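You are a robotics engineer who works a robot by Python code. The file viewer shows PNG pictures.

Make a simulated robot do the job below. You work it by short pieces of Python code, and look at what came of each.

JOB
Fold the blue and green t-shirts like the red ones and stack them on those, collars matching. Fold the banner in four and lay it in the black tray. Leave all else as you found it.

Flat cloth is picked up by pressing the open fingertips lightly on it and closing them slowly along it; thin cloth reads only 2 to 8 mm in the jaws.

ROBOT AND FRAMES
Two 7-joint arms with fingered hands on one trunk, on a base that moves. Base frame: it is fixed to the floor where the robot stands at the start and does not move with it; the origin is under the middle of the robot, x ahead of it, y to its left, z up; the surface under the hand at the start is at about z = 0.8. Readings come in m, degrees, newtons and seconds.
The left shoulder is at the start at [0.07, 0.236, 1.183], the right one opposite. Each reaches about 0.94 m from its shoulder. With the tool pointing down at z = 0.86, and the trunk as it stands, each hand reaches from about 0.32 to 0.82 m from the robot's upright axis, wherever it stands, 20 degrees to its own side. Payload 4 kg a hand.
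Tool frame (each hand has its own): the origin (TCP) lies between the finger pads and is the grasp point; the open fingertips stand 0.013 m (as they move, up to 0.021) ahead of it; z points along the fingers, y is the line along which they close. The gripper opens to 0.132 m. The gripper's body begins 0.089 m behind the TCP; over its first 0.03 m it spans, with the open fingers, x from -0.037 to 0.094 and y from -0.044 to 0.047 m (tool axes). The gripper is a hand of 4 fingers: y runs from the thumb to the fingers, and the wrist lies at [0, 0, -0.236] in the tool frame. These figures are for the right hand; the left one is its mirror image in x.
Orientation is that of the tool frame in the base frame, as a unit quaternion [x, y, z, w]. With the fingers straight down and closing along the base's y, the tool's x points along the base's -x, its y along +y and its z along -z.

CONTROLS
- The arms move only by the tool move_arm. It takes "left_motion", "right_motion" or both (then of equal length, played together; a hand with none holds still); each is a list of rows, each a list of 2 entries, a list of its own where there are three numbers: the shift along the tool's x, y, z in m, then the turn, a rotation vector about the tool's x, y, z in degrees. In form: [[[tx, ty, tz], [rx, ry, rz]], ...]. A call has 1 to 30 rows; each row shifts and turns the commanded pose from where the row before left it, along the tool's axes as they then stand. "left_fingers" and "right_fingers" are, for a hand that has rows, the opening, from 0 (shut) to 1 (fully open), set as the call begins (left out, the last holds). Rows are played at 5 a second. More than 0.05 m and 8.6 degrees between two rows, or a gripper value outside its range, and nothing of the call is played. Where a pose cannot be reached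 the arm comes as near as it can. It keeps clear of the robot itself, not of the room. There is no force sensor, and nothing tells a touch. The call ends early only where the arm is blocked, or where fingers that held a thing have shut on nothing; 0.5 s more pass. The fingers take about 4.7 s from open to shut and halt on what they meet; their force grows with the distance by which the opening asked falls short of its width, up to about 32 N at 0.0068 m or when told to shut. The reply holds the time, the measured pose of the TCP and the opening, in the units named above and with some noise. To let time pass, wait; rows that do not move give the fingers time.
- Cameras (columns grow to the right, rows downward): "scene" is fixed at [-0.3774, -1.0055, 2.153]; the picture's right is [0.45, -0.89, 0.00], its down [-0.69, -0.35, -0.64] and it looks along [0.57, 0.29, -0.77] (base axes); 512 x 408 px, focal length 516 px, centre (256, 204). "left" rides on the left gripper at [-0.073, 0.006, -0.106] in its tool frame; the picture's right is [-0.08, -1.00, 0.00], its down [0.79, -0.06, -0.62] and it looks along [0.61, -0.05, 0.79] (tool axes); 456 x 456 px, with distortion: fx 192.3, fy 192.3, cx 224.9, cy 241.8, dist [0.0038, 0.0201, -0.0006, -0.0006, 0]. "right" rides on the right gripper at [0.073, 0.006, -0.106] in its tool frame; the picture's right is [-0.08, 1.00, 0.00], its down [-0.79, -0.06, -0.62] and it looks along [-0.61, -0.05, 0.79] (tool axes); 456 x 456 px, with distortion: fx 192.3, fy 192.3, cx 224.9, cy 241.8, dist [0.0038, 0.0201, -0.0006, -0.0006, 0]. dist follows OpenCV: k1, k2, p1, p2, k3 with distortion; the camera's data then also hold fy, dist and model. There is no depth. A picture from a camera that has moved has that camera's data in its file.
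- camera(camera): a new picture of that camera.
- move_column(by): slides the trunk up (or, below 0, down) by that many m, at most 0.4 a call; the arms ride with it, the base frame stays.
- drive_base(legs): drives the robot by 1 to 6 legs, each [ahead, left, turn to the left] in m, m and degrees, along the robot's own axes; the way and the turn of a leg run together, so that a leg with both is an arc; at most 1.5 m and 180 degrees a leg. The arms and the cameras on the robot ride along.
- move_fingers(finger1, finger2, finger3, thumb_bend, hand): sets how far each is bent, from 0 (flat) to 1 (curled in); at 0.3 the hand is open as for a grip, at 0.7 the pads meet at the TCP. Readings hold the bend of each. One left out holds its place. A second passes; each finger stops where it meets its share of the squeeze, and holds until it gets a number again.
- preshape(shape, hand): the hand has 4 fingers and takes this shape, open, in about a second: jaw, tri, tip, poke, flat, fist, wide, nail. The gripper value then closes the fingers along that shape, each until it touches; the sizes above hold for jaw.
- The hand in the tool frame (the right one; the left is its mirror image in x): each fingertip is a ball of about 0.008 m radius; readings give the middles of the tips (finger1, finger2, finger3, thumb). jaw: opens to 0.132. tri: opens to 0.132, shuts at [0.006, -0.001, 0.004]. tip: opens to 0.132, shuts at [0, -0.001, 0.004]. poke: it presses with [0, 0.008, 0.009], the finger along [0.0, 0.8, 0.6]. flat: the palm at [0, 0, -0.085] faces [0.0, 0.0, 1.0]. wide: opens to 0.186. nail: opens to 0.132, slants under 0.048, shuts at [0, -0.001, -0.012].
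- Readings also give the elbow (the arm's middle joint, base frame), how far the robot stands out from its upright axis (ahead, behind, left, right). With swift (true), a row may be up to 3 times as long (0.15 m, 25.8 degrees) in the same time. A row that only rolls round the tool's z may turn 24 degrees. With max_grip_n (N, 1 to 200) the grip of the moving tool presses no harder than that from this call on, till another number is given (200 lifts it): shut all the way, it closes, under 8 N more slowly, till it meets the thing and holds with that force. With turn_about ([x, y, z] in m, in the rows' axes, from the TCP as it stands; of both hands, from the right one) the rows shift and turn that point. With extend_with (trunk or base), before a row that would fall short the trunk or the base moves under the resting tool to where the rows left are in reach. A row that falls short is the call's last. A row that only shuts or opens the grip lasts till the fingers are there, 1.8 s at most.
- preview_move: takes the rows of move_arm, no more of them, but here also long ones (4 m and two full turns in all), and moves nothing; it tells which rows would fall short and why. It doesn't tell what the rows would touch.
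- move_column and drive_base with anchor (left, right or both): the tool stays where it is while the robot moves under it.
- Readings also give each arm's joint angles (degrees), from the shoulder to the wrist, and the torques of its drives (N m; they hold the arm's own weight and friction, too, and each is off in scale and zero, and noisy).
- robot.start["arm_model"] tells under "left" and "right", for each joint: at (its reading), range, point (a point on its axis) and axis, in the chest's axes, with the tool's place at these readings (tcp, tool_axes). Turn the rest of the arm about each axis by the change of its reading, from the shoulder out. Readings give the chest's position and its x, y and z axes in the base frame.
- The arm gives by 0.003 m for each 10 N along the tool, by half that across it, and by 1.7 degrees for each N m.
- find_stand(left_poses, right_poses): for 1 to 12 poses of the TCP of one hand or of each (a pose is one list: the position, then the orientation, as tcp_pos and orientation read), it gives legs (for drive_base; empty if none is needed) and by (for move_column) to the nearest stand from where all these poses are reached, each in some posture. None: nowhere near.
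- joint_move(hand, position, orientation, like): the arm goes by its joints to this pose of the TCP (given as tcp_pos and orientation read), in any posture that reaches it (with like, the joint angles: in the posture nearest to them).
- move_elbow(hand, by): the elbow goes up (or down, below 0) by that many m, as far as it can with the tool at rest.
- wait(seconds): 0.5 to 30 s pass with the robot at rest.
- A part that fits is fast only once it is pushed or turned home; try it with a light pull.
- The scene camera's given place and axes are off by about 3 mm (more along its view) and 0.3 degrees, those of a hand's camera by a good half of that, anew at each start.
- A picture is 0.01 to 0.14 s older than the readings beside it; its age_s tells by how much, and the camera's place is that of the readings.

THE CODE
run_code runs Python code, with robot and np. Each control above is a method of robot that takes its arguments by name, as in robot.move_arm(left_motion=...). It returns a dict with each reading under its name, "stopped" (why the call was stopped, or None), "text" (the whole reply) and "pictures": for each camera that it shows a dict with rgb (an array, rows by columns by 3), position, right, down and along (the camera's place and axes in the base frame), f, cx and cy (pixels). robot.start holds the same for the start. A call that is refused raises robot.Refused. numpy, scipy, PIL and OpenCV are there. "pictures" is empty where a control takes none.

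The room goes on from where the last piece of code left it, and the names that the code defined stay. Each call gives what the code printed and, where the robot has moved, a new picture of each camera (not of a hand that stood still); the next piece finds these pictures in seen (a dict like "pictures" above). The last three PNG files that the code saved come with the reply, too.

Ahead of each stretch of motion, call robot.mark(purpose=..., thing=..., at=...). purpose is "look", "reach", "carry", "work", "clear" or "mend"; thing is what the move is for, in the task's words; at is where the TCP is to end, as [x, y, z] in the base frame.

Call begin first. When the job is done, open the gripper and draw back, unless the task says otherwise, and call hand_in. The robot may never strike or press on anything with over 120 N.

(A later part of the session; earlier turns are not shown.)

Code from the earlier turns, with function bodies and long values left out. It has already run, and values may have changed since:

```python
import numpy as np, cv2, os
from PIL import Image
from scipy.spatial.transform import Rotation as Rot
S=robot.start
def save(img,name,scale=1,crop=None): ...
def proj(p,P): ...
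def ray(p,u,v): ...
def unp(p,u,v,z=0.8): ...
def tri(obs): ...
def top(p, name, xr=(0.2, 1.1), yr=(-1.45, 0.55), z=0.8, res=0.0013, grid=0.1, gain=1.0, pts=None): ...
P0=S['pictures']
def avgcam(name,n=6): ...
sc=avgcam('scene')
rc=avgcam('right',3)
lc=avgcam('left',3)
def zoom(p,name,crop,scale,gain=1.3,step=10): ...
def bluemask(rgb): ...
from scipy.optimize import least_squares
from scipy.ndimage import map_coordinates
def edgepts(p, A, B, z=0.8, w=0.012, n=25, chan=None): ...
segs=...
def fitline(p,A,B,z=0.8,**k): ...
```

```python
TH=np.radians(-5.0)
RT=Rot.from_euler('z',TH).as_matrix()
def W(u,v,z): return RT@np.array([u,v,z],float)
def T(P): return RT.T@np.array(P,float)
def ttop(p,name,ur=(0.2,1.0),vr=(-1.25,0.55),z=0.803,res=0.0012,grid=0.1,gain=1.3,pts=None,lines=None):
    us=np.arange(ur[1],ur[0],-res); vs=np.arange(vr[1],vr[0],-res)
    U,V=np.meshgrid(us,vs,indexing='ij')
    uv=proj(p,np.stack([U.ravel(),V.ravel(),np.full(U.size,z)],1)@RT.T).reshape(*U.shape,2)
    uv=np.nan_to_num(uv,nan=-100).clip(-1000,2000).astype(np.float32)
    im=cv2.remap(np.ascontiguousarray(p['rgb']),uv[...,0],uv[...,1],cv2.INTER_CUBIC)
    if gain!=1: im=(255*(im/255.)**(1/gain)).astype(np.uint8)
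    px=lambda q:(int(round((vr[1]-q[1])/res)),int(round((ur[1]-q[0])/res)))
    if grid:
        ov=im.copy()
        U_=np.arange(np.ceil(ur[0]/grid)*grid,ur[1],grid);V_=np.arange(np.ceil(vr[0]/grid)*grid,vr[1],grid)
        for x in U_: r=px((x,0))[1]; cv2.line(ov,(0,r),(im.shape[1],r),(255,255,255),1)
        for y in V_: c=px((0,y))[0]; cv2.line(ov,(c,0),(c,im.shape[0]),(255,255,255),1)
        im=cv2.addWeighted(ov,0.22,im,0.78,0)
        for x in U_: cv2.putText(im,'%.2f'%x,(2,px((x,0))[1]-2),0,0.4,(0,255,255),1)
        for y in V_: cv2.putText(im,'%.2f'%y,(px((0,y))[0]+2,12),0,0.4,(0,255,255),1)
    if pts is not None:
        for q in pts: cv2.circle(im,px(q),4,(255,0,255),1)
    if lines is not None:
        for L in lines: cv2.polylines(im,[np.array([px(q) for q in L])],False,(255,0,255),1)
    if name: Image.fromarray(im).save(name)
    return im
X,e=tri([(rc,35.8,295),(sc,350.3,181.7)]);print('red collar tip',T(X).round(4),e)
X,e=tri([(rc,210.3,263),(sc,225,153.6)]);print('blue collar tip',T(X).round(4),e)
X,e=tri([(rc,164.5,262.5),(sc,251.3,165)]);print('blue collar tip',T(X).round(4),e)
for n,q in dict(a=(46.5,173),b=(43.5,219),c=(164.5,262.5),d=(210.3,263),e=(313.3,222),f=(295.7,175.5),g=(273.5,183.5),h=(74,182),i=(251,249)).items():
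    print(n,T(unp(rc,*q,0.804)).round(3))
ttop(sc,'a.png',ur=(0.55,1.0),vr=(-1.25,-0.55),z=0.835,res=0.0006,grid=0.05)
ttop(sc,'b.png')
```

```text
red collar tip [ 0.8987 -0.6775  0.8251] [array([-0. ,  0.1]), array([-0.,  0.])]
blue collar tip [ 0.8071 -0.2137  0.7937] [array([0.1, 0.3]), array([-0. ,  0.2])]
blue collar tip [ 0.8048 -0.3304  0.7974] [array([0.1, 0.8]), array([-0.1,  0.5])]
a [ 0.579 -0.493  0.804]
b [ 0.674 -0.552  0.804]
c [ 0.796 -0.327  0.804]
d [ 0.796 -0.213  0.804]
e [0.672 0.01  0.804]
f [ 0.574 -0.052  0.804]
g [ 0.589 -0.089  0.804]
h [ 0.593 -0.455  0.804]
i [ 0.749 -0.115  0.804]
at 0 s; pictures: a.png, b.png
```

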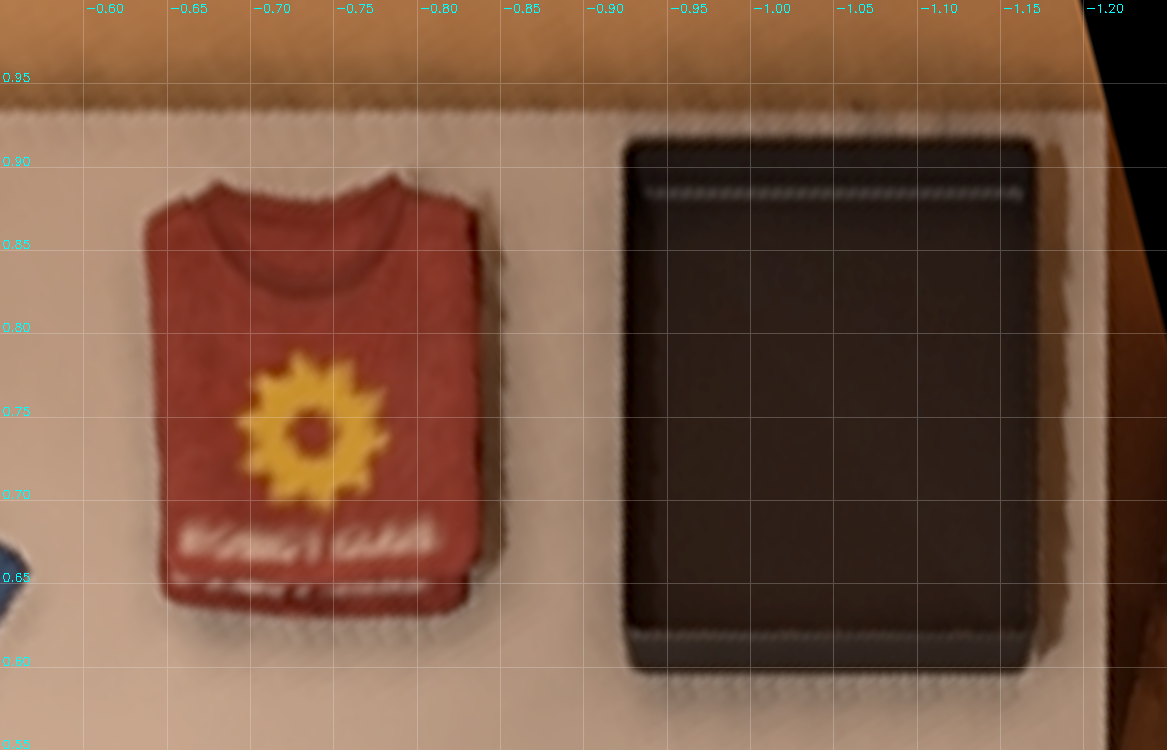

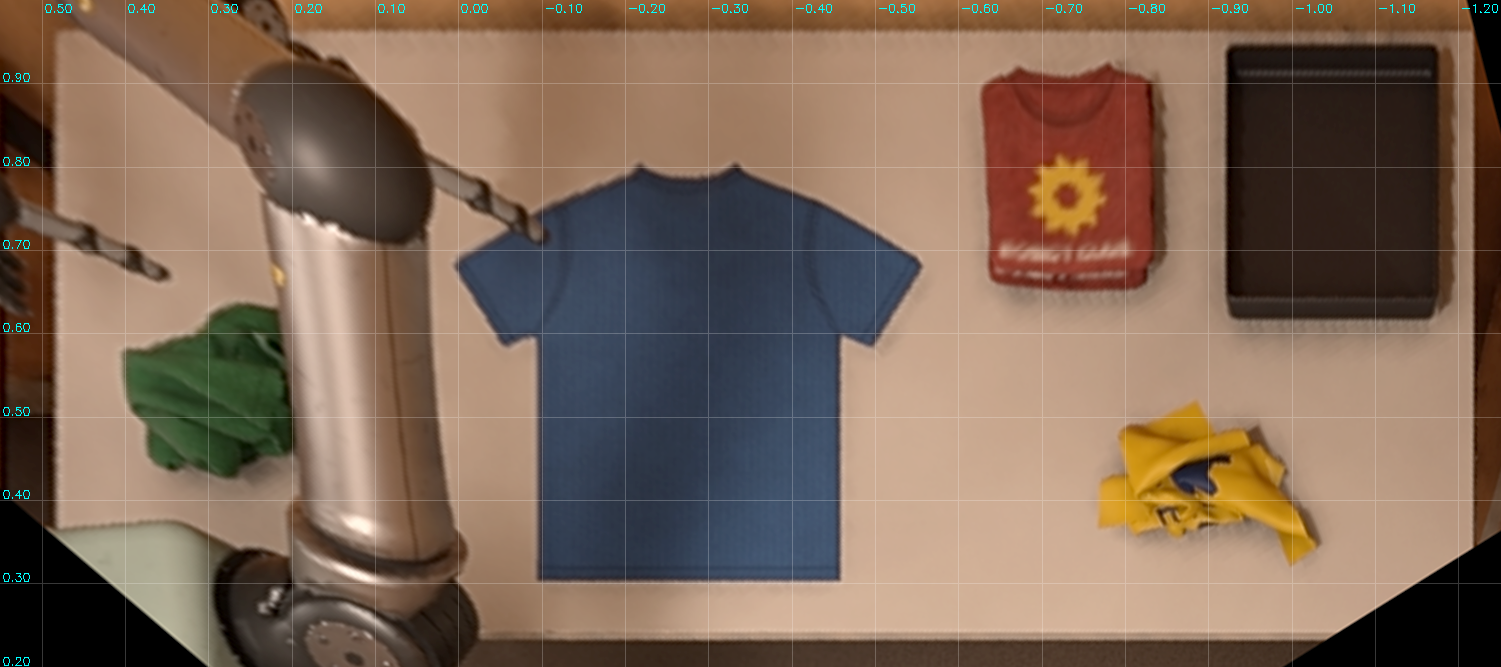

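```python
from scipy.spatial.transform import Slerp
from scipy.interpolate import PchipInterpolator, CubicSpline
def ori(yaw=0,lean=0,leandir=0):
    """fingers down; tool y (thumb->fingers) along table +v turned by yaw; fingers then lean by 'lean' deg toward table direction leandir (0=+u,90=+v)"""
    R=Rot.from_euler('z',yaw,degrees=True)*Rot.from_quat([0,1,0,0])
    a=np.radians(leandir); ax=np.array([np.sin(a),-np.cos(a),0])
    return Rot.from_matrix(RT)*Rot.from_rotvec(ax*np.radians(lean))*R
def pose(u,v,z,R): return [*map(float,W(u,v,z)),*map(float,R.as_quat())]
AM=S['arm_model']
def fk(h,q,chest=(0.0044,0,1.183),CA=np.eye(3)):
    m=AM[h]; R=np.eye(3); t=np.zeros(3); pts=[]
    for i in range(7):
        p=np.array(m['point'][i]); pts.append(R@p+t)
        r=Rot.from_rotvec(np.array(m['axis'][i])*np.radians(q[i]-m['at'][i])).as_matrix()
        t=R@(p-r@p)+t; R=R@r
    P=R@np.array(m['tcp'])+t; Rt=R@np.array(m['tool_axes']).T
    c=np.array(chest)
    return c+CA@P,CA@Rt,[c+CA@x for x in pts]
def ik(h,P,R,base=(0,0,0),cz=1.183,q0=None,n=1):
    m=AM[h]; lo,hi=np.array(m['range']).T
    CA=Rot.from_euler('z',base[2],degrees=True).as_matrix(); c=np.array([base[0],base[1],cz])+CA@[0.0044,0,0]
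    q0=np.clip(np.array(m['at'] if q0 is None else q0,float),lo+1,hi-1)
    def f(q):
        p,r,_=fk(h,q,c,CA)
        return np.r_[(p-P)*100,Rot.from_matrix(r@R.as_matrix().T).as_rotvec()*20,(q-q0)*2e-4]
    s=least_squares(f,q0,bounds=(lo,hi),max_nfev=60)
    return s.x,np.linalg.norm(s.fun[:3])/100,np.degrees(np.linalg.norm(s.fun[3:6])/20),fk(h,s.x,c,CA)[2]
far=[(0.672,-0.514,0.815),(0.672,-0.37,0.96),(0.672,-0.224,0.82),(0.665,-0.045,0.815),(0.665,-0.31,0.82)]
near=[(0.335,-0.425,0.815),(0.335,-0.37,0.87),(0.335,-0.313,0.82),(0.335,-0.123,0.815),(0.335,-0.235,0.82)]
r=robot.find_stand(left_poses=[pose(*p,ori()) for p in far],right_poses=[pose(*p,ori()) for p in near]);print(r['text'])
for b in [(0,-0.2,-25),(0.0,-0.15,-30),(0.0,-0.25,-25),(0.0,-0.2,-35)]:
    print(b)
    for h,L in (('left',far),('right',near)):
        q=None
        for p in L:
            q,e,ea,pts=ik(h,W(*p),ori(),b,q0=q); print('  ',h,p,q.round(0),round(e,3),round(ea,1),pts[3].round(2))
```

```text
legs: [[0.15, -0.225, 0.0], [0.0, 0.0, -30.0]]
by: 0.1
(0, -0.2, -25)
   left (0.672, -0.514, 0.815) [  90.  -23. -147.   22.  -49.   48.  -92.] 0.02 8.3 [ 0.38 -0.29  1.16]
   left (0.672, -0.37, 0.96) [ 113.   -5. -135.   49.  -68.   47. -106.] 0.0 0.0 [ 0.44 -0.2   1.3 ]
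   left (0.672, -0.224, 0.82) [ 107.   19. -135.   77.  -55.   24. -101.] 0.0 0.0 [ 0.5  -0.07  1.26]
   left (0.665, -0.045, 0.815) [ 114.   43. -142.   91.  -55.   17. -115.] 0.0 0.0 [0.49 0.08 1.27]
   left (0.665, -0.31, 0.82) [ 103.    8. -131.   65.  -58.   28. -100.] 0.0 0.0 [ 0.48 -0.14  1.24]
   right (0.335, -0.425, 0.815) [-66. 147.  50. 133. -50.  -2.  72.] 0.024 8.0 [ 0.15 -0.72  1.29]
   right (0.335, -0.37, 0.87) [-66. 147.  64. 136. -56.   4.  80.] 0.03 11.0 [ 0.15 -0.71  1.3 ]
   right (0.335, -0.313, 0.82) [-66. 147.  53. 137. -41.  -3.  76.] 0.067 19.4 [ 0.15 -0.72  1.29]
   right (0.335, -0.123, 0.815) [-66. 147.  56. 142. -26.  -5.  80.] 0.181 35.6 [ 0.15 -0.72  1.29]
   right (0.335, -0.235, 0.82) [-66. 147.  54. 140. -34.  -4.  78.] 0.107 26.8 [ 0.15 -0.72  1.29]
(0.0, -0.15, -30)
   left (0.672, -0.514, 0.815) [  90.  -21. -147.   20.  -47.   47.  -89.] 0.026 10.7 [ 0.38 -0.26  1.16]
   left (0.672, -0.37, 0.96) [ 113.   -7. -143.   46.  -61.   54.  -99.] 0.0 0.0 [ 0.43 -0.19  1.3 ]
   left (0.672, -0.224, 0.82) [ 110.   18. -142.   77.  -48.   28.  -94.] 0.0 0.0 [ 0.5  -0.07  1.28]
   left (0.665, -0.045, 0.815) [ 117.   43. -147.   94.  -51.   18. -108.] 0.0 0.0 [0.51 0.09 1.28]
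   left (0.665, -0.31, 0.82) [ 104.    6. -137.   63.  -54.   32.  -94.] 0.0 0.0 [ 0.48 -0.14  1.25]
   right (0.335, -0.425, 0.815) [-66. 147.  50. 128. -50.   0.  63.] 0.021 7.3 [ 0.11 -0.68  1.29]
   right (0.335, -0.37, 0.87) [-66. 147.  63. 132. -57.   5.  71.] 0.026 9.6 [ 0.11 -0.68  1.3 ]
   right (0.335, -0.313, 0.82) [-66. 147.  53. 135. -42.  -2.  69.] 0.06 17.8 [ 0.11 -0.68  1.29]
   right (0.335, -0.123, 0.815) [-66. 147.  55. 142. -27.  -5.  74.] 0.166 34.0 [ 0.11 -0.68  1.29]
   right (0.335, -0.235, 0.82) [-66. 147.  54. 138. -35.  -3.  72.] 0.097 25.1 [ 0.11 -0.68  1.29]
(0.0, -0.25, -25)
   left (0.672, -0.514, 0.815) [  91.  -21. -147.   24.  -54.   50.  -97.] 0.008 3.5 [ 0.39 -0.33  1.17]
   left (0.672, -0.37, 0.96) [ 119.    5. -135.   66.  -61.   43.  -99.] 0.0 0.0 [ 0.45 -0.19  1.33]
   left (0.672, -0.224, 0.82) [ 111.   25. -140.   84.  -51.   23. -102.] 0.0 0.0 [ 0.5  -0.08  1.28]
   left (0.665, -0.045, 0.815) [ 118.   48. -147.   93.  -54.   17. -119.] 0.0 0.0 [0.47 0.06 1.28]
   left (0.665, -0.31, 0.82) [ 106.   16. -132.   75.  -57.   24.  -99.] 0.0 0.0 [ 0.5  -0.14  1.26]
   right (0.335, -0.425, 0.815) [-66. 147.  51. 136. -45.  -3.  74.] 0.041 13.1 [ 0.15 -0.77  1.29]
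   right (0.335, -0.37, 0.87) [-66. 147.  64. 138. -51.   3.  83.] 0.048 16.5 [ 0.15 -0.76  1.3 ]
   right (0.335, -0.313, 0.82) [-66. 147.  54. 139. -36.  -4.  78.] 0.091 24.1 [ 0.15 -0.77  1.29]
   right (0.335, -0.123, 0.815) [-66. 147.  57. 143. -24.  -5.  81.] 0.216 38.7 [ 0.15 -0.77  1.29]
   right (0.335, -0.235, 0.82) [-66. 147.  55. 141. -30.  -4.  79.] 0.137 30.9 [ 0.15 -0.77  1.29]
(0.0, -0.2, -35)
   left (0.672, -0.514, 0.815) [  91.  -14. -147.   23.  -56.   50.  -96.] 0.006 2.9 [ 0.41 -0.32  1.16]
   left (0.672, -0.37, 0.96) [ 120.   13. -137.   70.  -62.   40.  -95.] 0.0 0.0 [ 0.48 -0.18  1.33]
   left (0.672, -0.224, 0.82) [ 113.   34. -141.   89.  -53.   20.  -97.] 0.0 0.0 [ 0.53 -0.06  1.28]
   left (0.665, -0.045, 0.815) [ 122.   61. -147.   99.  -60.   11. -117.] 0.0 0.0 [0.5  0.1  1.26]
   left (0.665, -0.31, 0.82) [ 107.   24. -133.   79.  -57.   22.  -95.] 0.0 0.0 [ 0.52 -0.13  1.26]
   right (0.335, -0.425, 0.815) [-66. 147.  52. 131. -43.  -1.  61.] 0.051 15.5 [ 0.06 -0.74  1.29]
   right (0.335, -0.37, 0.87) [-66. 147.  63. 135. -49.   3.  70.] 0.055 18.4 [ 0.06 -0.73  1.3 ]
   right (0.335, -0.313, 0.82) [-66. 147.  54. 138. -35.  -3.  67.] 0.098 25.3 [ 0.06 -0.73  1.29]
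   right (0.335, -0.123, 0.815) [-66. 147.  57. 144. -23.  -4.  72.] 0.218 38.9 [ 0.06 -0.73  1.29]
   right (0.335, -0.235, 0.82) [-66. 147.  55. 141. -30.  -4.  69.] 0.141 31.5 [ 0.06 -0.73  1.29]
at 0 s; pictures: scene
```

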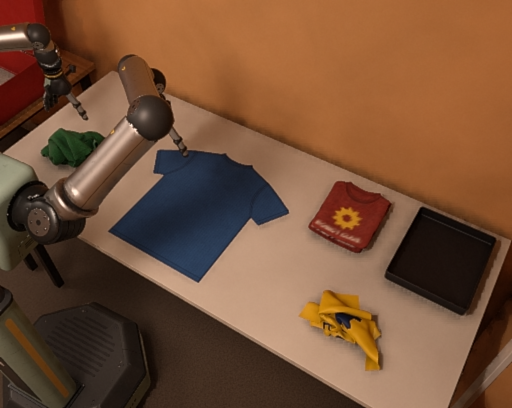

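```python
_M={h:dict(p=np.array(AM[h]['point']),a=np.array(AM[h]['axis'])/np.linalg.norm(AM[h]['axis'],axis=1)[:,None],at=np.array(AM[h]['at']),lo=np.array(AM[h]['range'])[:,0],hi=np.array(AM[h]['range'])[:,1],tcp=np.array(AM[h]['tcp']),ta=Rot.from_matrix(np.array(AM[h]['tool_axes']).T).as_matrix()) for h in AM}
def rod(a,t):
    K=np.array([[0,-a[2],a[1]],[a[2],0,-a[0]],[-a[1],a[0],0]]);return np.eye(3)+np.sin(t)*K+(1-np.cos(t))*K@K
def fkj(h,q):
    m=_M[h];R=np.eye(3);t=np.zeros(3);pts=np.zeros((7,3));ax=np.zeros((7,3))
    for i in range(7):
        p=m['p'][i];pts[i]=R@p+t;ax[i]=R@m['a'][i]
        r=rod(m['a'][i],np.radians(q[i]-m['at'][i]));t=R@(p-r@p)+t;R=R@r
    return R@m['tcp']+t,R@m['ta'],pts,ax
NAT={'left':np.array([90,25,-100,90,-60,20,-100.]),'right':np.array([90,25,100,90,60,20,100.])}
def ik(h,P,R,base=(0,0,0),cz=1.183,q0=None,margin=2):
    m=_M[h];lo,hi=m['lo']+margin,m['hi']-margin
    CA=Rot.from_euler('z',base[2],degrees=True).as_matrix(); c=np.array([base[0],base[1],cz])+CA@[0.0044,0,0]
    Pl=CA.T@(np.array(P)-c);Rl=CA.T@R.as_matrix()
    q0=np.clip(np.array(NAT[h] if q0 is None else q0,float),lo+.1,hi-.1)
    def f(q):
        p,r,_,_=fkj(h,q);return np.r_[(p-Pl)*100,cv2.Rodrigues(r@Rl.T)[0].ravel()*20,(q-q0)*2e-4]
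    def J(q):
        p,r,pts,ax=fkj(h,q);return np.r_[np.cross(ax,p-pts).T*100*np.pi/180,ax.T*20*np.pi/180,np.eye(7)*2e-4]
    s=least_squares(f,q0,J,bounds=(lo,hi),max_nfev=40)
    return s.x,np.linalg.norm(s.fun[:3])/100,np.degrees(np.linalg.norm(s.fun[3:6])/20),fkj(h,s.x)[2]@CA.T+c
def tb(u,v,head):
    p=W(u,v,0);return (p[0],p[1],head-5)
print(ik('right',[0.5654,-0.2265,0.963],Rot.from_quat([1,0,0,0]))[:3])
print(ik('right',[0.5654,-0.2265,0.963],Rot.from_quat([0,1,0,0]))[:3])
for cz in (1.183,1.3,1.4):
    print('cz',cz,' (left hand, yaw 0; rows x=0.9..0.2, cols y=0.6..-0.5)')
    for x in np.arange(0.9,0.19,-0.1):
        s=''
        for y in np.arange(0.6,-0.51,-0.1):
            q,e,ea,_=ik('left',[x,y,0.815],Rot.from_quat([0,1,0,0]),cz=cz); s+=' %3d'%round(ea+e*300)
        print(round(x,1),s)
```

```text
(array([123.02357641,  14.76624546, 145.        , 142.        ,
        82.        , -39.02679003, 170.        ]), np.float64(0.109773159508712), np.float64(64.11368693724776))
(array([131.81606805, -21.        , 145.        ,  93.45970305,
        55.97562419,  37.11131299, 117.00084168]), np.float64(0.008895221019707321), np.float64(4.174718640247695))
cz 1.183  (left hand, yaw 0; rows x=0.9..0.2, cols y=0.6..-0.5)
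0.9   62  52  45  42  41  44  50  59  72  90 109 131
0.8   37  27  21  17  17  20  25  34  49  68  88 112
0.7   16   6   0   0   0   0   4  15  31  49  71  95
0.6    3   0   0   0   0   0   0   0  16  36  57  82
0.5    1   0   0   0   0   0   0   0   5  26  49  74
0.4    5   0   0   0   0   0   0   0   1  22  45  70
0.3    0   0   0   3   4   0   0   0   3  24  46  69
0.2    0   0  10  25  28  15   0   0  11  30  50  68
cz 1.3  (left hand, yaw 0; rows x=0.9..0.2, cols y=0.6..-0.5)
0.9   70  60  53  49  49  52  58  68  81  98 117 138
0.8   44  33  27  23  23  26  32  42  57  74  95 119
0.7   21  10   3   0   0   3  10  20  37  54  76 101
0.6    1   0   0   0   0   0   0   4  18  39  62  87
0.5    0   0   0   0   0   0   0   0   8  28  51  77
0.4    1   0   0   0   0   0   0   0   1  22  44  70
0.3    0   0   0   0   0   0   0   0   2  21  40  66
0.2    0   0   0   0   0   0   0   0   7  23  36  63
cz 1.4  (left hand, yaw 0; rows x=0.9..0.2, cols y=0.6..-0.5)
0.9   81  71  64  61  60  63  70  79  92 109 126 147
0.8   55  44  37  33  33  36  43  54  68  85 105 127
0.7   31  20  12   9   9  12  19  30  47  63  85 110
0.6    9   0   0   0   0   0   0  12  26  45  69  95
0.5    0   0   0   0   0   0   0   0  10  32  56  83
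0.4    0   0   0   0   0   0   0   0   1  22  47  74
0.3    2   0   0   0   0   0   0   0   0  15  40  68
0.2   11   1   0   0   0   0   0   0   0  10  36  64
at 0 s; pictures: none, as the robot has not moved
```

```python
rng=np.random.default_rng(0)
def branches(h,P,R,n=60,**k):
    out=[]
    for i in range(n):
        q0=rng.uniform(_M[h]['lo'],_M[h]['hi'])
        q,e,ea,pts=ik(h,P,R,q0=q0,**k)
        if e<0.002 and ea<1 and all(np.abs(q-o[0]).max()>25 for o in out): out.append((q,pts[3]))
    return out
for h,P,qq in (('left',[0.5654,0.2265,0.85],[0,1,0,0]),('right',[0.5654,-0.2265,0.85],[1,0,0,0]),('right',[0.5654,-0.2265,0.85],[0,1,0,0])):
    print(h,qq)
    for q,el in sorted(branches(h,P,Rot.from_quat(qq)),key=lambda o:o[0][0]): print('  ',q.round(0),el.round(2))
```

```text
left [0, 1, 0, 0]
   [  94.   37. -101.   90.  -82.    4. -128.] [0.36 0.42 1.2 ]
   [ 112.   31. -130.   94.  -61.   17. -119.] [0.36 0.39 1.28]
right [1, 0, 0, 0]
   [ 108.   33. -124.   93.  -66.   14. -122.] [ 0.36 -0.4   1.26]
right [0, 1, 0, 0]
   [  94.   37. -101.   90.  -82.    4.   52.] [ 0.36 -0.42  1.2 ]
   [ 120.   25. -144.   96.  -47.   23.   67.] [ 0.36 -0.36  1.32]
at 0 s; pictures: none, as the robot has not moved
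```

```python
NAT={'left':np.array([105,30,-120,90,-65,15,-120.]),'right':np.array([105,30,-120,90,-65,15,60.])}
def cost(b,cz,tasks,verbose=False,margin=4):
    tot=0
    for h,L in tasks:
        q=None
        for p in L:
            R=p[3] if len(p)>3 else ori()
            q,e,ea,pts=ik(h,W(*p[:3]),R,b,cz,q0=q,margin=margin); tot+=ea+e*300
            if verbose: print('  ',h,np.round(p[:3],3),q.round(0),round(e,3),round(ea,1),'elbow',T(pts[3]).round(2))
    return tot
res=[]
for u in (0.0,0.05,0.1):
  for v in (-0.1,-0.17,-0.24):
    for hd in (-25,-35,-45,-55):
      for cz in (1.2,1.3):
        res.append((round(cost(tb(u,v,hd),cz,[('left',far),('right',near)]),1),u,v,hd,cz))
print(sorted(res)[:12])
res=[]
for u in (0.0,0.04,0.08):
  for v in (-0.274,):
    for hd in (0,):
      for cz in (1.2,1.25,1.3):
        res.append((round(cost(tb(u,v,hd),cz,[('right',far[:3]),('left',near[:3])]),1),u,v,hd,cz))
print(sorted(res)[:12])
```

```text
[(np.float64(3.8), 0.1, -0.24, -55, 1.3), (np.float64(6.7), 0.05, -0.24, -45, 1.3), (np.float64(6.8), 0.1, -0.1, -45, 1.3), (np.float64(7.2), 0.1, -0.1, -35, 1.2), (np.float64(7.9), 0.1, -0.1, -45, 1.2), (np.float64(9.1), 0.1, -0.17, -35, 1.3), (np.float64(10.8), 0.1, -0.1, -55, 1.3), (np.float64(12.2), 0.1, -0.1, -35, 1.3), (np.float64(12.5), 0.1, -0.17, -25, 1.2), (np.float64(13.3), 0.05, -0.1, -45, 1.2), (np.float64(13.3), 0.1, -0.17, -35, 1.2), (np.float64(13.4), 0.05, -0.1, -35, 1.2)]
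[(np.float64(0.0), 0.04, -0.274, 0, 1.2), (np.float64(0.0), 0.04, -0.274, 0, 1.25), (np.float64(0.0), 0.08, -0.274, 0, 1.25), (np.float64(0.0), 0.08, -0.274, 0, 1.3), (np.float64(0.3), 0.08, -0.274, 0, 1.2), (np.float64(2.5), 0.04, -0.274, 0, 1.3), (np.float64(4.5), 0.0, -0.274, 0, 1.2), (np.float64(6.4), 0.0, -0.274, 0, 1.25), (np.float64(9.2), 0.0, -0.274, 0, 1.3)]
at 0 s; pictures: none, as the robot has not moved
```

```python
ST=dict(S); CMD={}
def upd(r):
    for k,v in r.items():
        if k not in('pictures','text'): ST[k]=v
    if r.get('stopped'): print('STOPPED:',r['stopped'])
    return r
def meas(h): return np.array(ST[h+'_tcp_pos'],float),Rot.from_quat(ST[h+'_orientation'])
def sync(h=None):
    for k in ([h] if h else ['left','right']): CMD[k]=meas(k)
def base_now(): return tuple(ST['robot x, y, heading'])
def show(hs=('left','right')):
    for h in hs:
        p,R=meas(h); e=(Rot.from_matrix(RT).inv()*R)
        print(h,'T',T(p).round(4),'cmd',T(CMD[h][0]).round(4),'w',ST[h+'_width'],'y',e.apply([0,1,0]).round(2),'z',e.apply([0,0,1]).round(2),'q',np.round(ST[h+'_joint angles']).astype(int).tolist())
    b=base_now(); print('base T',T([b[0],b[1],0])[:2].round(3),round(b[2]+5,1),'chest z',ST['chest position'][2],'clock',ST['clock'])
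def drive_to(u,v,head,anchor=None):
    b=base_now(); tgt=tb(u,v,head); dth=np.radians(tgt[2]-b[2])
    d=Rot.from_euler('z',-b[2],degrees=True).apply([tgt[0]-b[0],tgt[1]-b[1],0])[:2]
    if abs(dth)>1e-3:
        V=np.array([[np.sin(dth),-(1-np.cos(dth))],[1-np.cos(dth),np.sin(dth)]])/dth; d=np.linalg.solve(V,d)
    k={} if anchor is None else dict(anchor=anchor)
    r=upd(robot.drive_base(legs=[[float(d[0]),float(d[1]),float(np.degrees(dth))]],**k)); sync(); return r
sync()
print('column foot',unp(sc,60,395,0.25).round(2),'chest low corner',unp(sc,8,270,1.0).round(2))
print(cost(tb(0.06,-0.274,0),1.183,[('left',near[:3])],True))
NAT['right']=NAT['left'].copy()
print(cost(tb(0.06,-0.274,0),1.183,[('right',[(*p,ori(180)) for p in far[:3]])],True))
```

```text
column foot [-0.11 -0.06  0.25] chest low corner [-0.02 -0.1   1.  ]
   left [ 0.335 -0.425  0.815] [  93.  -18. -102.  104.  -76.    0.  -59.] 0.0 0.0 elbow [ 0.45 -0.18  1.2 ]
   left [ 0.335 -0.37   0.87 ] [ 99.  -9. -96. 117. -79.   5. -54.] 0.0 0.0 elbow [ 0.46 -0.12  1.24]
   left [ 0.335 -0.313  0.82 ] [  93.   -1. -102.  125.  -78.   -5.  -55.] 0.0 0.0 elbow [ 0.48 -0.08  1.2 ]
0.0003029678185110238
   right [ 0.672 -0.514  0.815] [ 102.   29. -124.   78.  -65.   16. -130.] 0.0 0.0 elbow [ 0.44 -0.65  1.23]
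   right [ 0.672 -0.37   0.96 ] [ 112.   13. -114.   73.  -78.   27. -121.] 0.0 0.0 elbow [ 0.45 -0.56  1.3 ]
   right [ 0.672 -0.224  0.82 ] [  95.  -11. -118.   49.  -71.   23. -117.] 0.0 0.0 elbow [ 0.47 -0.41  1.2 ]
0.0007937397164865186
at 0 s; pictures: none, as the robot has not moved
```

```python
VC=-0.274
robot.mark(purpose='reach',thing='blue t-shirt',at=list(map(float,W(0.667,-0.512,0.82))))
r=drive_to(0.06,VC,0); show()
P=W(0.667,-0.512,0.90); R=ori(180)
q,e,ea,_=ik('right',P,R,base_now(),ST['chest position'][2],margin=8); print(q.round(0),e,ea)
try:
    r=upd(robot.joint_move(hand='right',position=list(map(float,P)),orientation=list(map(float,R.as_quat())),like=list(map(float,q))))
    CMD['right']=(P,R); print(r['text'])
except robot.Refused as ex: print('refused',ex)
show()
```

```text
left T [ 0.6255 -0.0373  0.9636] cmd [ 0.6255 -0.0373  0.9636] w 0.1318 y [-0.01  1.    0.01] z [-0.01  0.01 -1.  ] q [114, 36, -110, 92, -84, 19, -126]
right T [ 0.5753 -0.4918  1.0452] cmd [ 0.5753 -0.4918  1.0452] w 0.1318 y [-0.02  1.    0.01] z [-0.    0.01 -1.  ] q [-38, 146, 48, 107, -69, 37, 64]
base T [ 0.061 -0.268] 0.5 chest z 1.1832 clock 2.4
[ 112.   31. -124.   83.  -71.   21. -129.] 1.0293970847991465e-07 0.0
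clock: 9.2
left_tcp_pos: [0.6195, -0.0903, 0.9635]
left_orientation: [0.038, 0.999, 0.002, -0.003]
left_width: 0.1318
left_shape: jaw
left_bend: [0.3, 0.3, 0.3, 0.3]
left_fingertips: [[-0.0231, 0.0748, 0.0056], [0.0003, 0.0742, 0.0056], [0.0228, 0.0738, 0.0053], [-0.0002, -0.076, 0.0045]]
left_joint angles: [114.1, 35.7, -110.1, 92.7, -83.8, 19.1, -125.4]
left_joint torques: [23.67, 0.04, 9.92, -3.24, -0.06, -0.32, 0.07]
left_elbow: [0.4172, 0.114, 1.2959]
right_tcp_pos: [0.6197, -0.568, 0.9003]
right_orientation: [0.999, -0.043, 0.0, -0.001]
right_width: 0.1318
right_shape: jaw
right_bend: [0.3, 0.3, 0.3, 0.3]
right_fingertips: [[0.0233, 0.0746, 0.0056], [0.0002, 0.0743, 0.0052], [-0.0229, 0.074, 0.005], [0.0003, -0.0752, 0.0043]]
right_joint angles: [112.8, 32.3, -123.3, 85.2, -70.8, 20.6, -128.7]
right_joint torques: [23.46, -0.99, 6.47, -3.03, -0.07, -0.27, -0.01]
right_elbow: [0.3669, -0.698, 1.2869]
trunk travel left (down, up): [-0.663, 0.277]
robot x, y, heading: [0.037, -0.2724, -4.5]
stands out: [0.7, 0.29, 0.49, 0.48]
chest position: [0.0435, -0.2732, 1.1838]
chest axes: [[0.9971, -0.0766, -0.0042], [0.0766, 0.9971, 0.0001], [0.0042, -0.0004, 1.0]]
left T [ 0.625  -0.036   0.9635] cmd [ 0.6255 -0.0373  0.9636] w 0.1318 y [-0.01  1.    0.  ] z [-0.01  0.   -1.  ] q [114, 36, -110, 93, -84, 19, -125]
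right T [ 0.6668 -0.5118  0.9003] cmd [ 0.667 -0.512  0.9  ] w 0.1318 y [ 0. -1. -0.] z [-0.  0. -1.] q [113, 32, -123, 85, -71, 21, -129]
base T [ 0.061 -0.268] 0.5 chest z 1.1838 clock 9.2
at 9 s; pictures: scene, right, left
```

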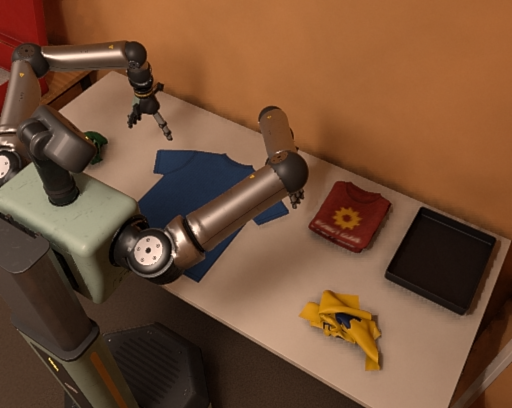

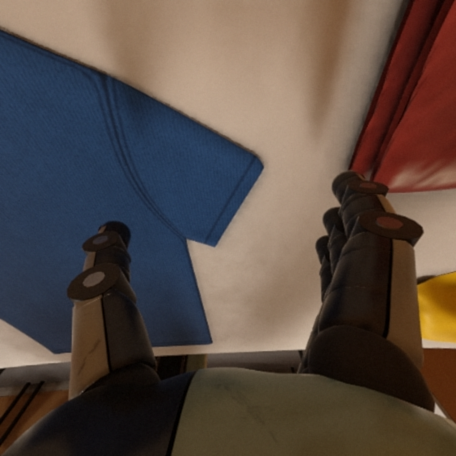

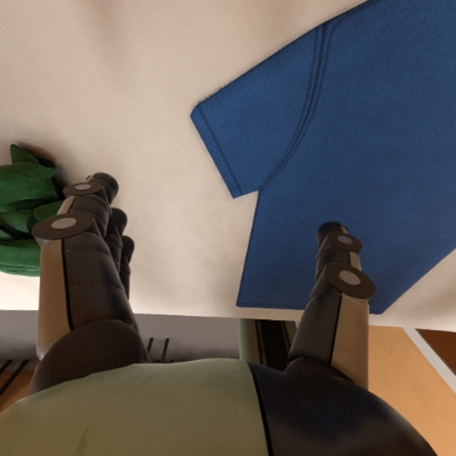

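```python
def rows_from(h,poses):
    p,R=CMD[h]; rows=[]
    for P,Q in poses:
        rows.append([[float(x) for x in R.inv().apply(P-p)],[float(x) for x in (R.inv()*Q).as_rotvec(degrees=True)]]); p,R=P,Q
    return rows
def path(h,wps,n,ease=True,smooth=True):
    """wps: list of (u,v,z[,R]) in the table frame; n poses evenly along the (smoothed) way"""
    p0,R0=CMD[h]; Ps=[p0];Rs=[R0]
    for w in wps:
        Ps.append(W(*w[:3])); Rs.append(w[3] if len(w)>3 else Rs[-1])
    Ps=np.array(Ps)
    seg=np.array([max(np.linalg.norm(Ps[i+1]-Ps[i]),(Rs[i].inv()*Rs[i+1]).magnitude()*0.3,1e-5) for i in range(len(Ps)-1)])
    s=np.r_[0,np.cumsum(seg)]/seg.sum(); s[-1]=1
    t=np.arange(1,n+1)/n
    if ease: t=np.clip(t-0.45*np.sin(2*np.pi*t)/(2*np.pi),0,1)
    pos=PchipInterpolator(s,Ps)(t) if smooth and len(Ps)>2 else np.array([np.interp(t,s,Ps[:,k]) for k in range(3)]).T
    rot=Slerp(s,Rot.concatenate(Rs))(t)
    return [(pos[i],rot[i]) for i in range(n)]
def plen(h,wps):
    p,R=CMD[h];L=0;A=0
    for w in wps:
        P=W(*w[:3]);Q=w[3] if len(w)>3 else R
        L+=max(np.linalg.norm(P-p),(R.inv()*Q).magnitude()*0.3);p,R=P,Q
    return L
def okrows(rows): return all(np.linalg.norm(a)<0.0495 and np.linalg.norm(b)<8.5 for a,b in rows)
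def play(L=None,R=None,lf=None,rf=None,preview=False,**kw):
    """L,R: lists of (P,Rot) in the base frame; lf, rf openings in m"""
    n=len(L if L is not None else R); r=None
    if preview:
        a={}
        if L is not None: a['left_motion']=rows_from('left',L)
        if R is not None: a['right_motion']=rows_from('right',R)
        if n>30:
            k=int(np.ceil(n/30)); idx=list(range(k-1,n,k)); idx+= [] if idx[-1]==n-1 else [n-1]
            if L is not None: a['left_motion']=rows_from('left',[L[i] for i in idx])
            if R is not None: a['right_motion']=rows_from('right',[R[i] for i in idx])
        r=robot.preview_move(**a); print('PREVIEW',r['text'][:900]); return r
    k=int(np.ceil(n/30)); m=int(np.ceil(n/k))
    for i in range(0,n,m):
        a=dict(kw)
        for h,Ps,f in (('left',L,lf),('right',R,rf)):
            if Ps is not None:
                a[h+'_motion']=rows_from(h,Ps[i:i+m])
                if f is not None and i==0: a[h+'_fingers']=float(np.clip(f/0.132,0,1))
        r=upd(robot.move_arm(**a))
        bad=False
        for h,Ps in (('left',L),('right',R)):
            if Ps is not None:
                CMD[h]=Ps[i:i+m][-1]
                e=np.linalg.norm(meas(h)[0]-CMD[h][0]); ea=np.degrees((meas(h)[1].inv()*CMD[h][1]).magnitude())
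                if e>0.008 or ea>4: print('OFF',h,round(e,4),round(ea,1)); bad=True
        if r.get('stopped') or bad:
            print(r['text'][:500]); sync(); raise RuntimeError('move fell short')
    return r
def go(L=None,R=None,lf=None,rf=None,step=0.03,n=None,ease=True,smooth=True,**kw):
    if n is None: n=max(1,int(np.ceil(max(plen(h,w) for h,w in (('left',L),('right',R)) if w is not None)/step)))
    while True:
        PL=path('left',L,n,ease,smooth) if L is not None else None; PR=path('right',R,n,ease,smooth) if R is not None else None
        if kw.get('swift') or all(okrows(rows_from(h,P)) for h,P in (('left',PL),('right',PR)) if P is not None): break
        n+=1
    return play(PL,PR,lf,rf,**kw)
def tips(h):
    p,R=meas(h); return np.array([T(p+R.apply(t)) for t in ST[h+'_fingertips']])
r1=seen['right']; l1=seen['left']
for nm,obs in dict(cuffTop=[(rc,43.8,219),(r1,263,164)],cuffLow=[(rc,46.5,173),(r1,214.5,246)],pit=[(rc,74,182),(r1,186,239)],LcuffLow=[(rc,295.7,175.5),(l1,234,198)]).items():
    X,e=tri(obs);print(nm,T(X).round(4),e)
print('hem corner R by right cam',T(unp(r1,211.5,343.5,0.803)).round(3),' left cam hem L',T(unp(l1,236.5,306,0.803)).round(3))
Lw=[(0.45,-0.22,0.94,ori()),(0.337,-0.428,0.86,ori())]; Rw=[(0.667,-0.503,0.86,ori(180))]
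go(Lw,Rw,preview=True)
```

```text
cuffTop [ 0.6767 -0.553   0.8004] [array([1.2, 0.4]), array([1.3, 1.3])]
cuffLow [ 0.5779 -0.4909  0.8065] [array([0.3, 0.1]), array([0.2, 0.2])]
pit [ 0.5924 -0.4542  0.8053] [array([-0.4, -0.2]), array([-0.3, -0.3])]
LcuffLow [ 0.5735 -0.0527  0.8051] [array([-0.3,  0.2]), array([-0.4,  0.2])]
hem corner R by right cam [ 0.29  -0.452  0.803]  left cam hem L [ 0.294 -0.093  0.803]
PREVIEW every row is in reach
left fingertips at the last pose, as now bent (base frame): [[0.326, -0.384, 0.856], [0.304, -0.382, 0.856], [0.281, -0.379, 0.856], [0.29, -0.531, 0.857]]
right fingertips at the last pose, as now bent (base frame): [[0.637, -0.635, 0.855], [0.614, -0.633, 0.855], [0.591, -0.631, 0.855], [0.627, -0.484, 0.856]]
at 9 s; pictures: scene
```

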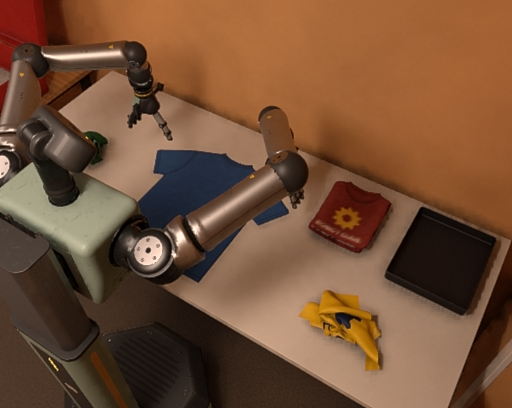

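```python
Lw=[(0.45,-0.22,0.94,ori()),(0.333,-0.426,0.85,ori())]; Rw=[(0.663,-0.503,0.85,ori(180))]
r=go(Lw,Rw,lf=0.032,rf=0.042,step=0.028); show()
for h in ('left','right'): print(ST[h+'_fingertips'],ST[h+'_bend'],ST[h+'_joint torques']); print(tips(h).round(4))
```

```text
left T [ 0.3317 -0.4259  0.8502] cmd [ 0.333 -0.426  0.85 ] w 0.0331 y [-0.  1.  0.] z [ 0.  0. -1.] q [108, -21, -104, 107, -66, 10, -52]
right T [ 0.6627 -0.504   0.8498] cmd [ 0.663 -0.503  0.85 ] w 0.0418 y [ 0. -1. -0.] z [-0.  0. -1.] q [107, 31, -124, 85, -67, 17, -127]
base T [ 0.061 -0.268] 0.5 chest z 1.1835 clock 14.0
[[-0.0232, 0.0231, 0.0052], [0.0007, 0.0241, 0.0054], [0.023, 0.0241, 0.0048], [0.0002, -0.0267, 0.003]] [0.6, 0.6, 0.6, 0.6] [17.1, 6.91, 9.43, -1.94, -0.08, -0.43, 0.15]
[[ 0.3548 -0.4027  0.845 ]
 [ 0.3309 -0.4018  0.8448]
 [ 0.3086 -0.4019  0.8454]
 [ 0.3316 -0.4526  0.8472]]
[[0.0228, 0.0293, 0.0053], [0.0001, 0.029, 0.005], [-0.0231, 0.0282, 0.0053], [-0.0001, -0.031, 0.0042]] [0.58, 0.58, 0.58, 0.57] [23.96, -0.86, 6.32, -2.91, 0.03, -0.19, -0.01]
[[ 0.6856 -0.5332  0.8444]
 [ 0.6629 -0.5329  0.8447]
 [ 0.6397 -0.5322  0.8445]
 [ 0.6626 -0.4729  0.8457]]
at 14 s; pictures: scene, right, left
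```

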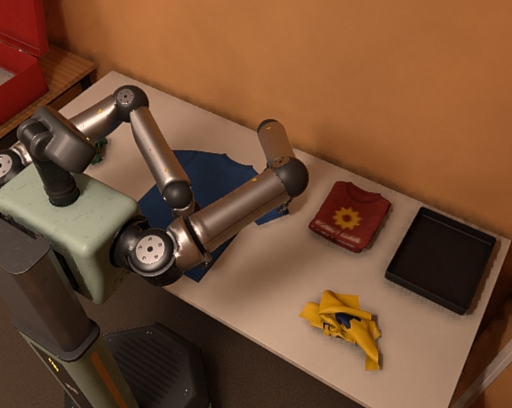

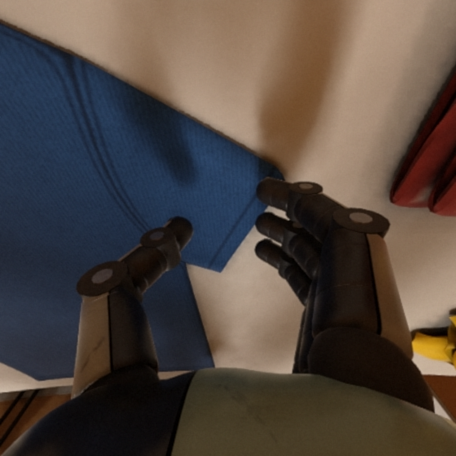

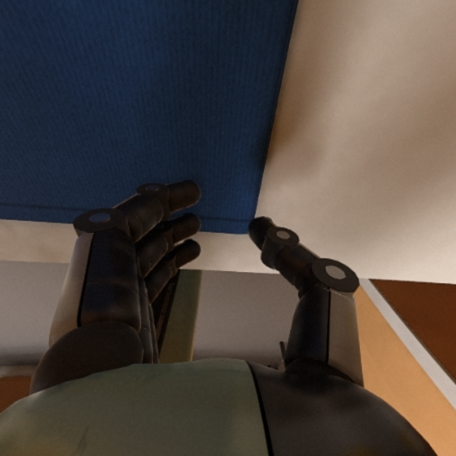

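```python
def pair(ims,name):
    H=max(i.shape[0] for i in ims); Image.fromarray(np.hstack([np.pad(i,((0,H-i.shape[0]),(0,6),(0,0))) for i in ims])).save(name)
def near_view(h,z=0.804,half=0.1,res=0.0004,p=None,grid=0.02):
    c=T(meas(h)[0]); return ttop(p or seen[h],None,ur=(c[0]-half,c[0]+half),vr=(c[1]-half,c[1]+half),z=z,res=res,grid=grid,pts=tips(h),gain=1.5)
pair([near_view('left'),near_view('right')],'a.png')
l2=seen['left'];r2=seen['right']
for nm,obs in dict(cuffLow=[(r1,214.5,246),(r2,220.5,271.5)],pit=[(r1,186,239),(r2,185,263)],hem=[(r1,211.5,343.5),(l2,253,234)]).items():
    X,e=tri(obs);print(nm,T(X).round(4),e)
```

```text
cuffLow [ 0.5817 -0.4917  0.8106] [array([ 0.4, -0.1]), array([-0.5,  0.1])]
pit [ 0.5902 -0.4537  0.803 ] [array([-0.2, -0. ]), array([ 0.2, -0. ])]
hem [ 0.3014 -0.4543  0.8084] [array([0.3, 0.2]), array([-0.6, -0.4])]
at 14 s; pictures: a.png
```

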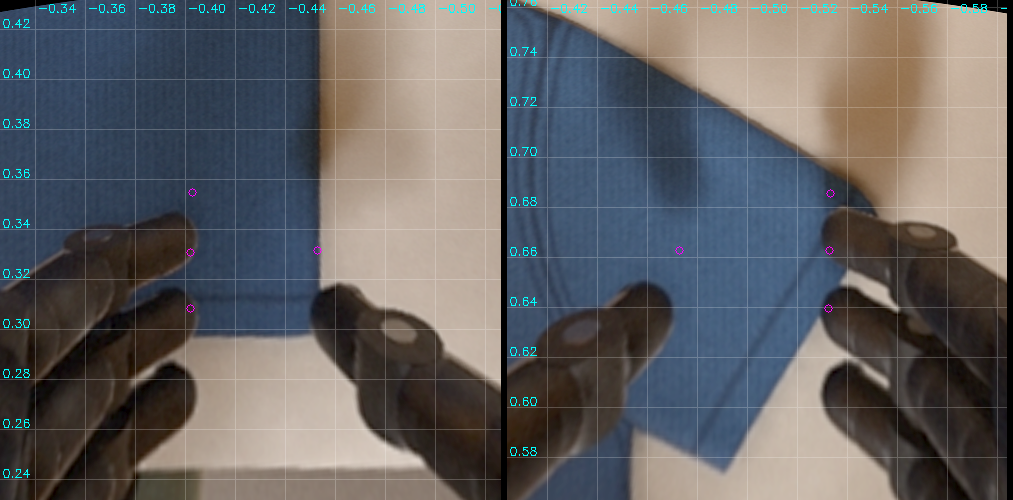

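```python
def tilt(R,deg): return R*Rot.from_euler('x',deg,degrees=True)   # negative lowers the thumb
RL=tilt(ori(),-1.5); RR=tilt(ori(180),-1.0)
def rep():
    for h in ('left','right'):
        print(h,'dz %.1f'%((meas(h)[0][2]-CMD[h][0][2])*1000),'z %.4f'%CMD[h][0][2],'w',ST[h+'_width'],'tipz',np.array(ST[h+'_fingertips'])[:,2],'tq',ST[h+'_joint torques'])
print((RL.apply([0,-0.03,0])[2]))
go([(0.329,-0.421,0.823,RL)],[(0.667,-0.498,0.823,RR)],n=4); rep()
for z in (0.819,0.816):
    go([(0.329,-0.421,z)],[(0.667,-0.498,z)],n=1); rep()
```

```text
-0.0007853084492361948
left dz 0.6 z 0.8230 w 0.0331 tipz [0.0052 0.0054 0.0048 0.003 ] tq [15.81, 6.33, 9.76, -2.29, -0.01, -0.27, 0.09]
right dz 0.1 z 0.8230 w 0.0418 tipz [0.0053 0.005  0.0053 0.0042] tq [24.59, -0.15, 6.12, -2.56, 0.05, -0.24, -0.03]
left dz 0.8 z 0.8190 w 0.0331 tipz [0.0052 0.0054 0.0048 0.003 ] tq [16.59, 5.82, 9.32, -1.72, -0.07, -0.32, 0.12]
right dz -0.2 z 0.8190 w 0.0418 tipz [0.0053 0.005  0.0053 0.0042] tq [23.6, -0.76, 6.42, -2.55, -0.08, -0.29, 0.0]
left dz 1.4 z 0.8160 w 0.0331 tipz [0.0052 0.0054 0.0048 0.003 ] tq [16.13, 5.42, 9.1, -2.16, -0.03, -0.38, 0.1]
right dz 1.7 z 0.8160 w 0.0418 tipz [0.0053 0.005  0.0053 0.0042] tq [22.82, 0.04, 5.78, -2.8, 0.18, -0.26, -0.07]
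at 17 s; pictures: scene, right, left
```

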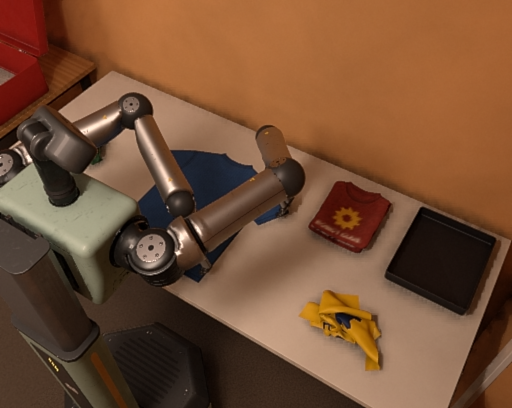

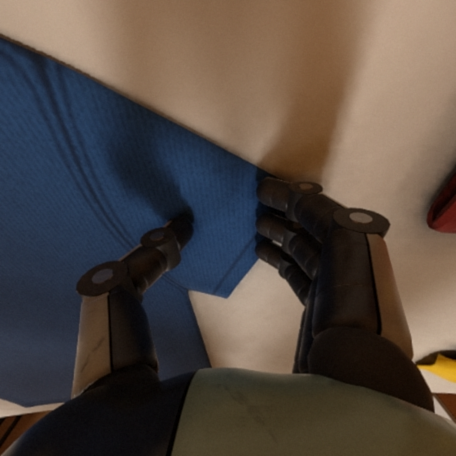

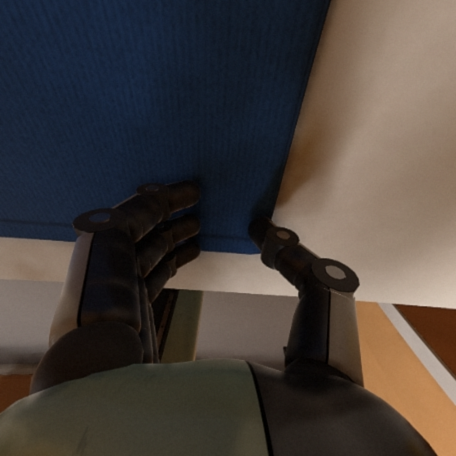

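```python
go([(0.329,-0.421,0.813)],[(0.667,-0.498,0.813)],n=1); rep(); show()
```

```text
left dz 1.5 z 0.8130 w 0.0331 tipz [0.0052 0.0054 0.0048 0.003 ] tq [16.64, 4.55, 8.45, -2.05, -0.28, -0.1, 0.15]
right dz 4.0 z 0.8130 w 0.0421 tipz [0.0053 0.005  0.0053 0.0031] tq [19.63, 0.23, 4.41, -2.54, 0.13, -0.38, -0.08]
left T [ 0.3277 -0.4207  0.8145] cmd [ 0.329 -0.421  0.813] w 0.0331 y [-0.    1.    0.02] z [ 0.    0.02 -1.  ] q [103, -23, -108, 105, -66, 6, -53]
right T [ 0.667 -0.497  0.817] cmd [ 0.667 -0.498  0.813] w 0.0421 y [ 0.   -1.    0.01] z [ 0.   -0.01 -1.  ] q [104, 29, -124, 82, -64, 15, -127]
base T [ 0.061 -0.268] 0.5 chest z 1.1837 clock 17.8
at 18 s; pictures: scene
```

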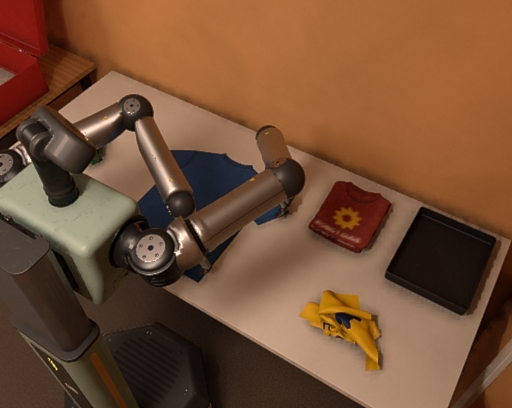

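```python
def pinch_poses(h,inward,w,zpress,n=10,frac=1.0):
    """inward: table-frame unit direction (du,dv) in which the TCP follows; keeps that side's tips still"""
    p,R=CMD[h]; d=W(inward[0],inward[1],0); out=[]
    for i in range(1,n+1):
        s=min(i*0.2*0.028,w-0.004)/2*frac
        P=p+d*s; P[2]=zpress; out.append((P,R))
    return out
r=play(pinch_poses('left',(0,1),0.033,0.8115),pinch_poses('right',(0,1),0.042,0.8145),lf=0,rf=0); rep(); show()
print(ST['left_fingertips'],ST['right_fingertips'])
```

```text
left dz 3.7 z 0.8115 w 0.0 tipz [ 0.0008  0.0058 -0.0024 -0.0006] tq [15.21, 4.06, 6.89, -0.93, -0.23, 0.04, 0.04]
right dz 4.0 z 0.8145 w 0.0 tipz [0.0045 0.0072 0.0062 0.0041] tq [19.89, -0.56, 4.4, -2.34, 0.3, -0.15, -0.08]
left T [ 0.3279 -0.4076  0.8152] cmd [ 0.329  -0.4065  0.8115] w 0.0 y [-0.    1.    0.02] z [ 0.    0.02 -1.  ] q [103, -21, -108, 108, -66, 6, -53]
right T [ 0.6673 -0.479   0.8185] cmd [ 0.667  -0.479   0.8145] w 0.0 y [-0.   -1.    0.01] z [ 0.   -0.01 -1.  ] q [103, 27, -123, 82, -65, 15, -125]
base T [ 0.061 -0.268] 0.5 chest z 1.1837 clock 20.3
[[-0.0224, -0.0064, 0.0008], [-0.0002, 0.0094, 0.0058], [0.0232, -0.0103, -0.0024], [-0.0006, 0.001, -0.0006]] [[0.0232, 0.0012, 0.0045], [0.0001, 0.0064, 0.0072], [-0.0229, 0.0042, 0.0062], [-0.0006, -0.0123, 0.0041]]
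at 21 s; pictures: scene, right, left
```

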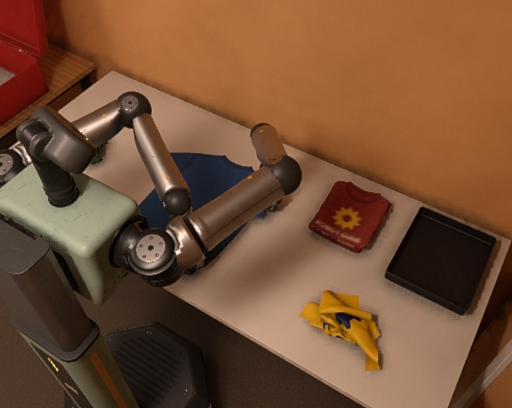

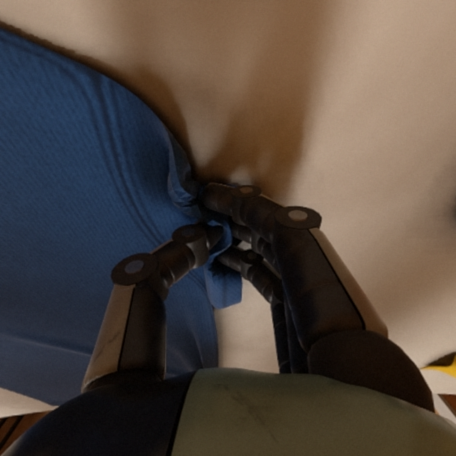

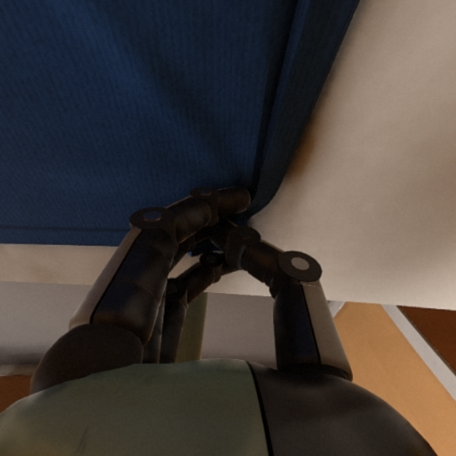

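```python
pair([zoom(seen['left'],None,(150,140,320,310),4,gain=2.2,step=20),zoom(seen['right'],None,(130,140,300,310),4,gain=2.2,step=20)],'a.png')
print(ST['left_bend'],ST['right_bend'])
zoom(seen['scene'],'b.png',(120,130,310,290),5)
```

```text
[0.76, 0.69, 0.79, 0.74] [0.72, 0.7, 0.71, 0.7]
at 21 s; pictures: a.png, b.png
```

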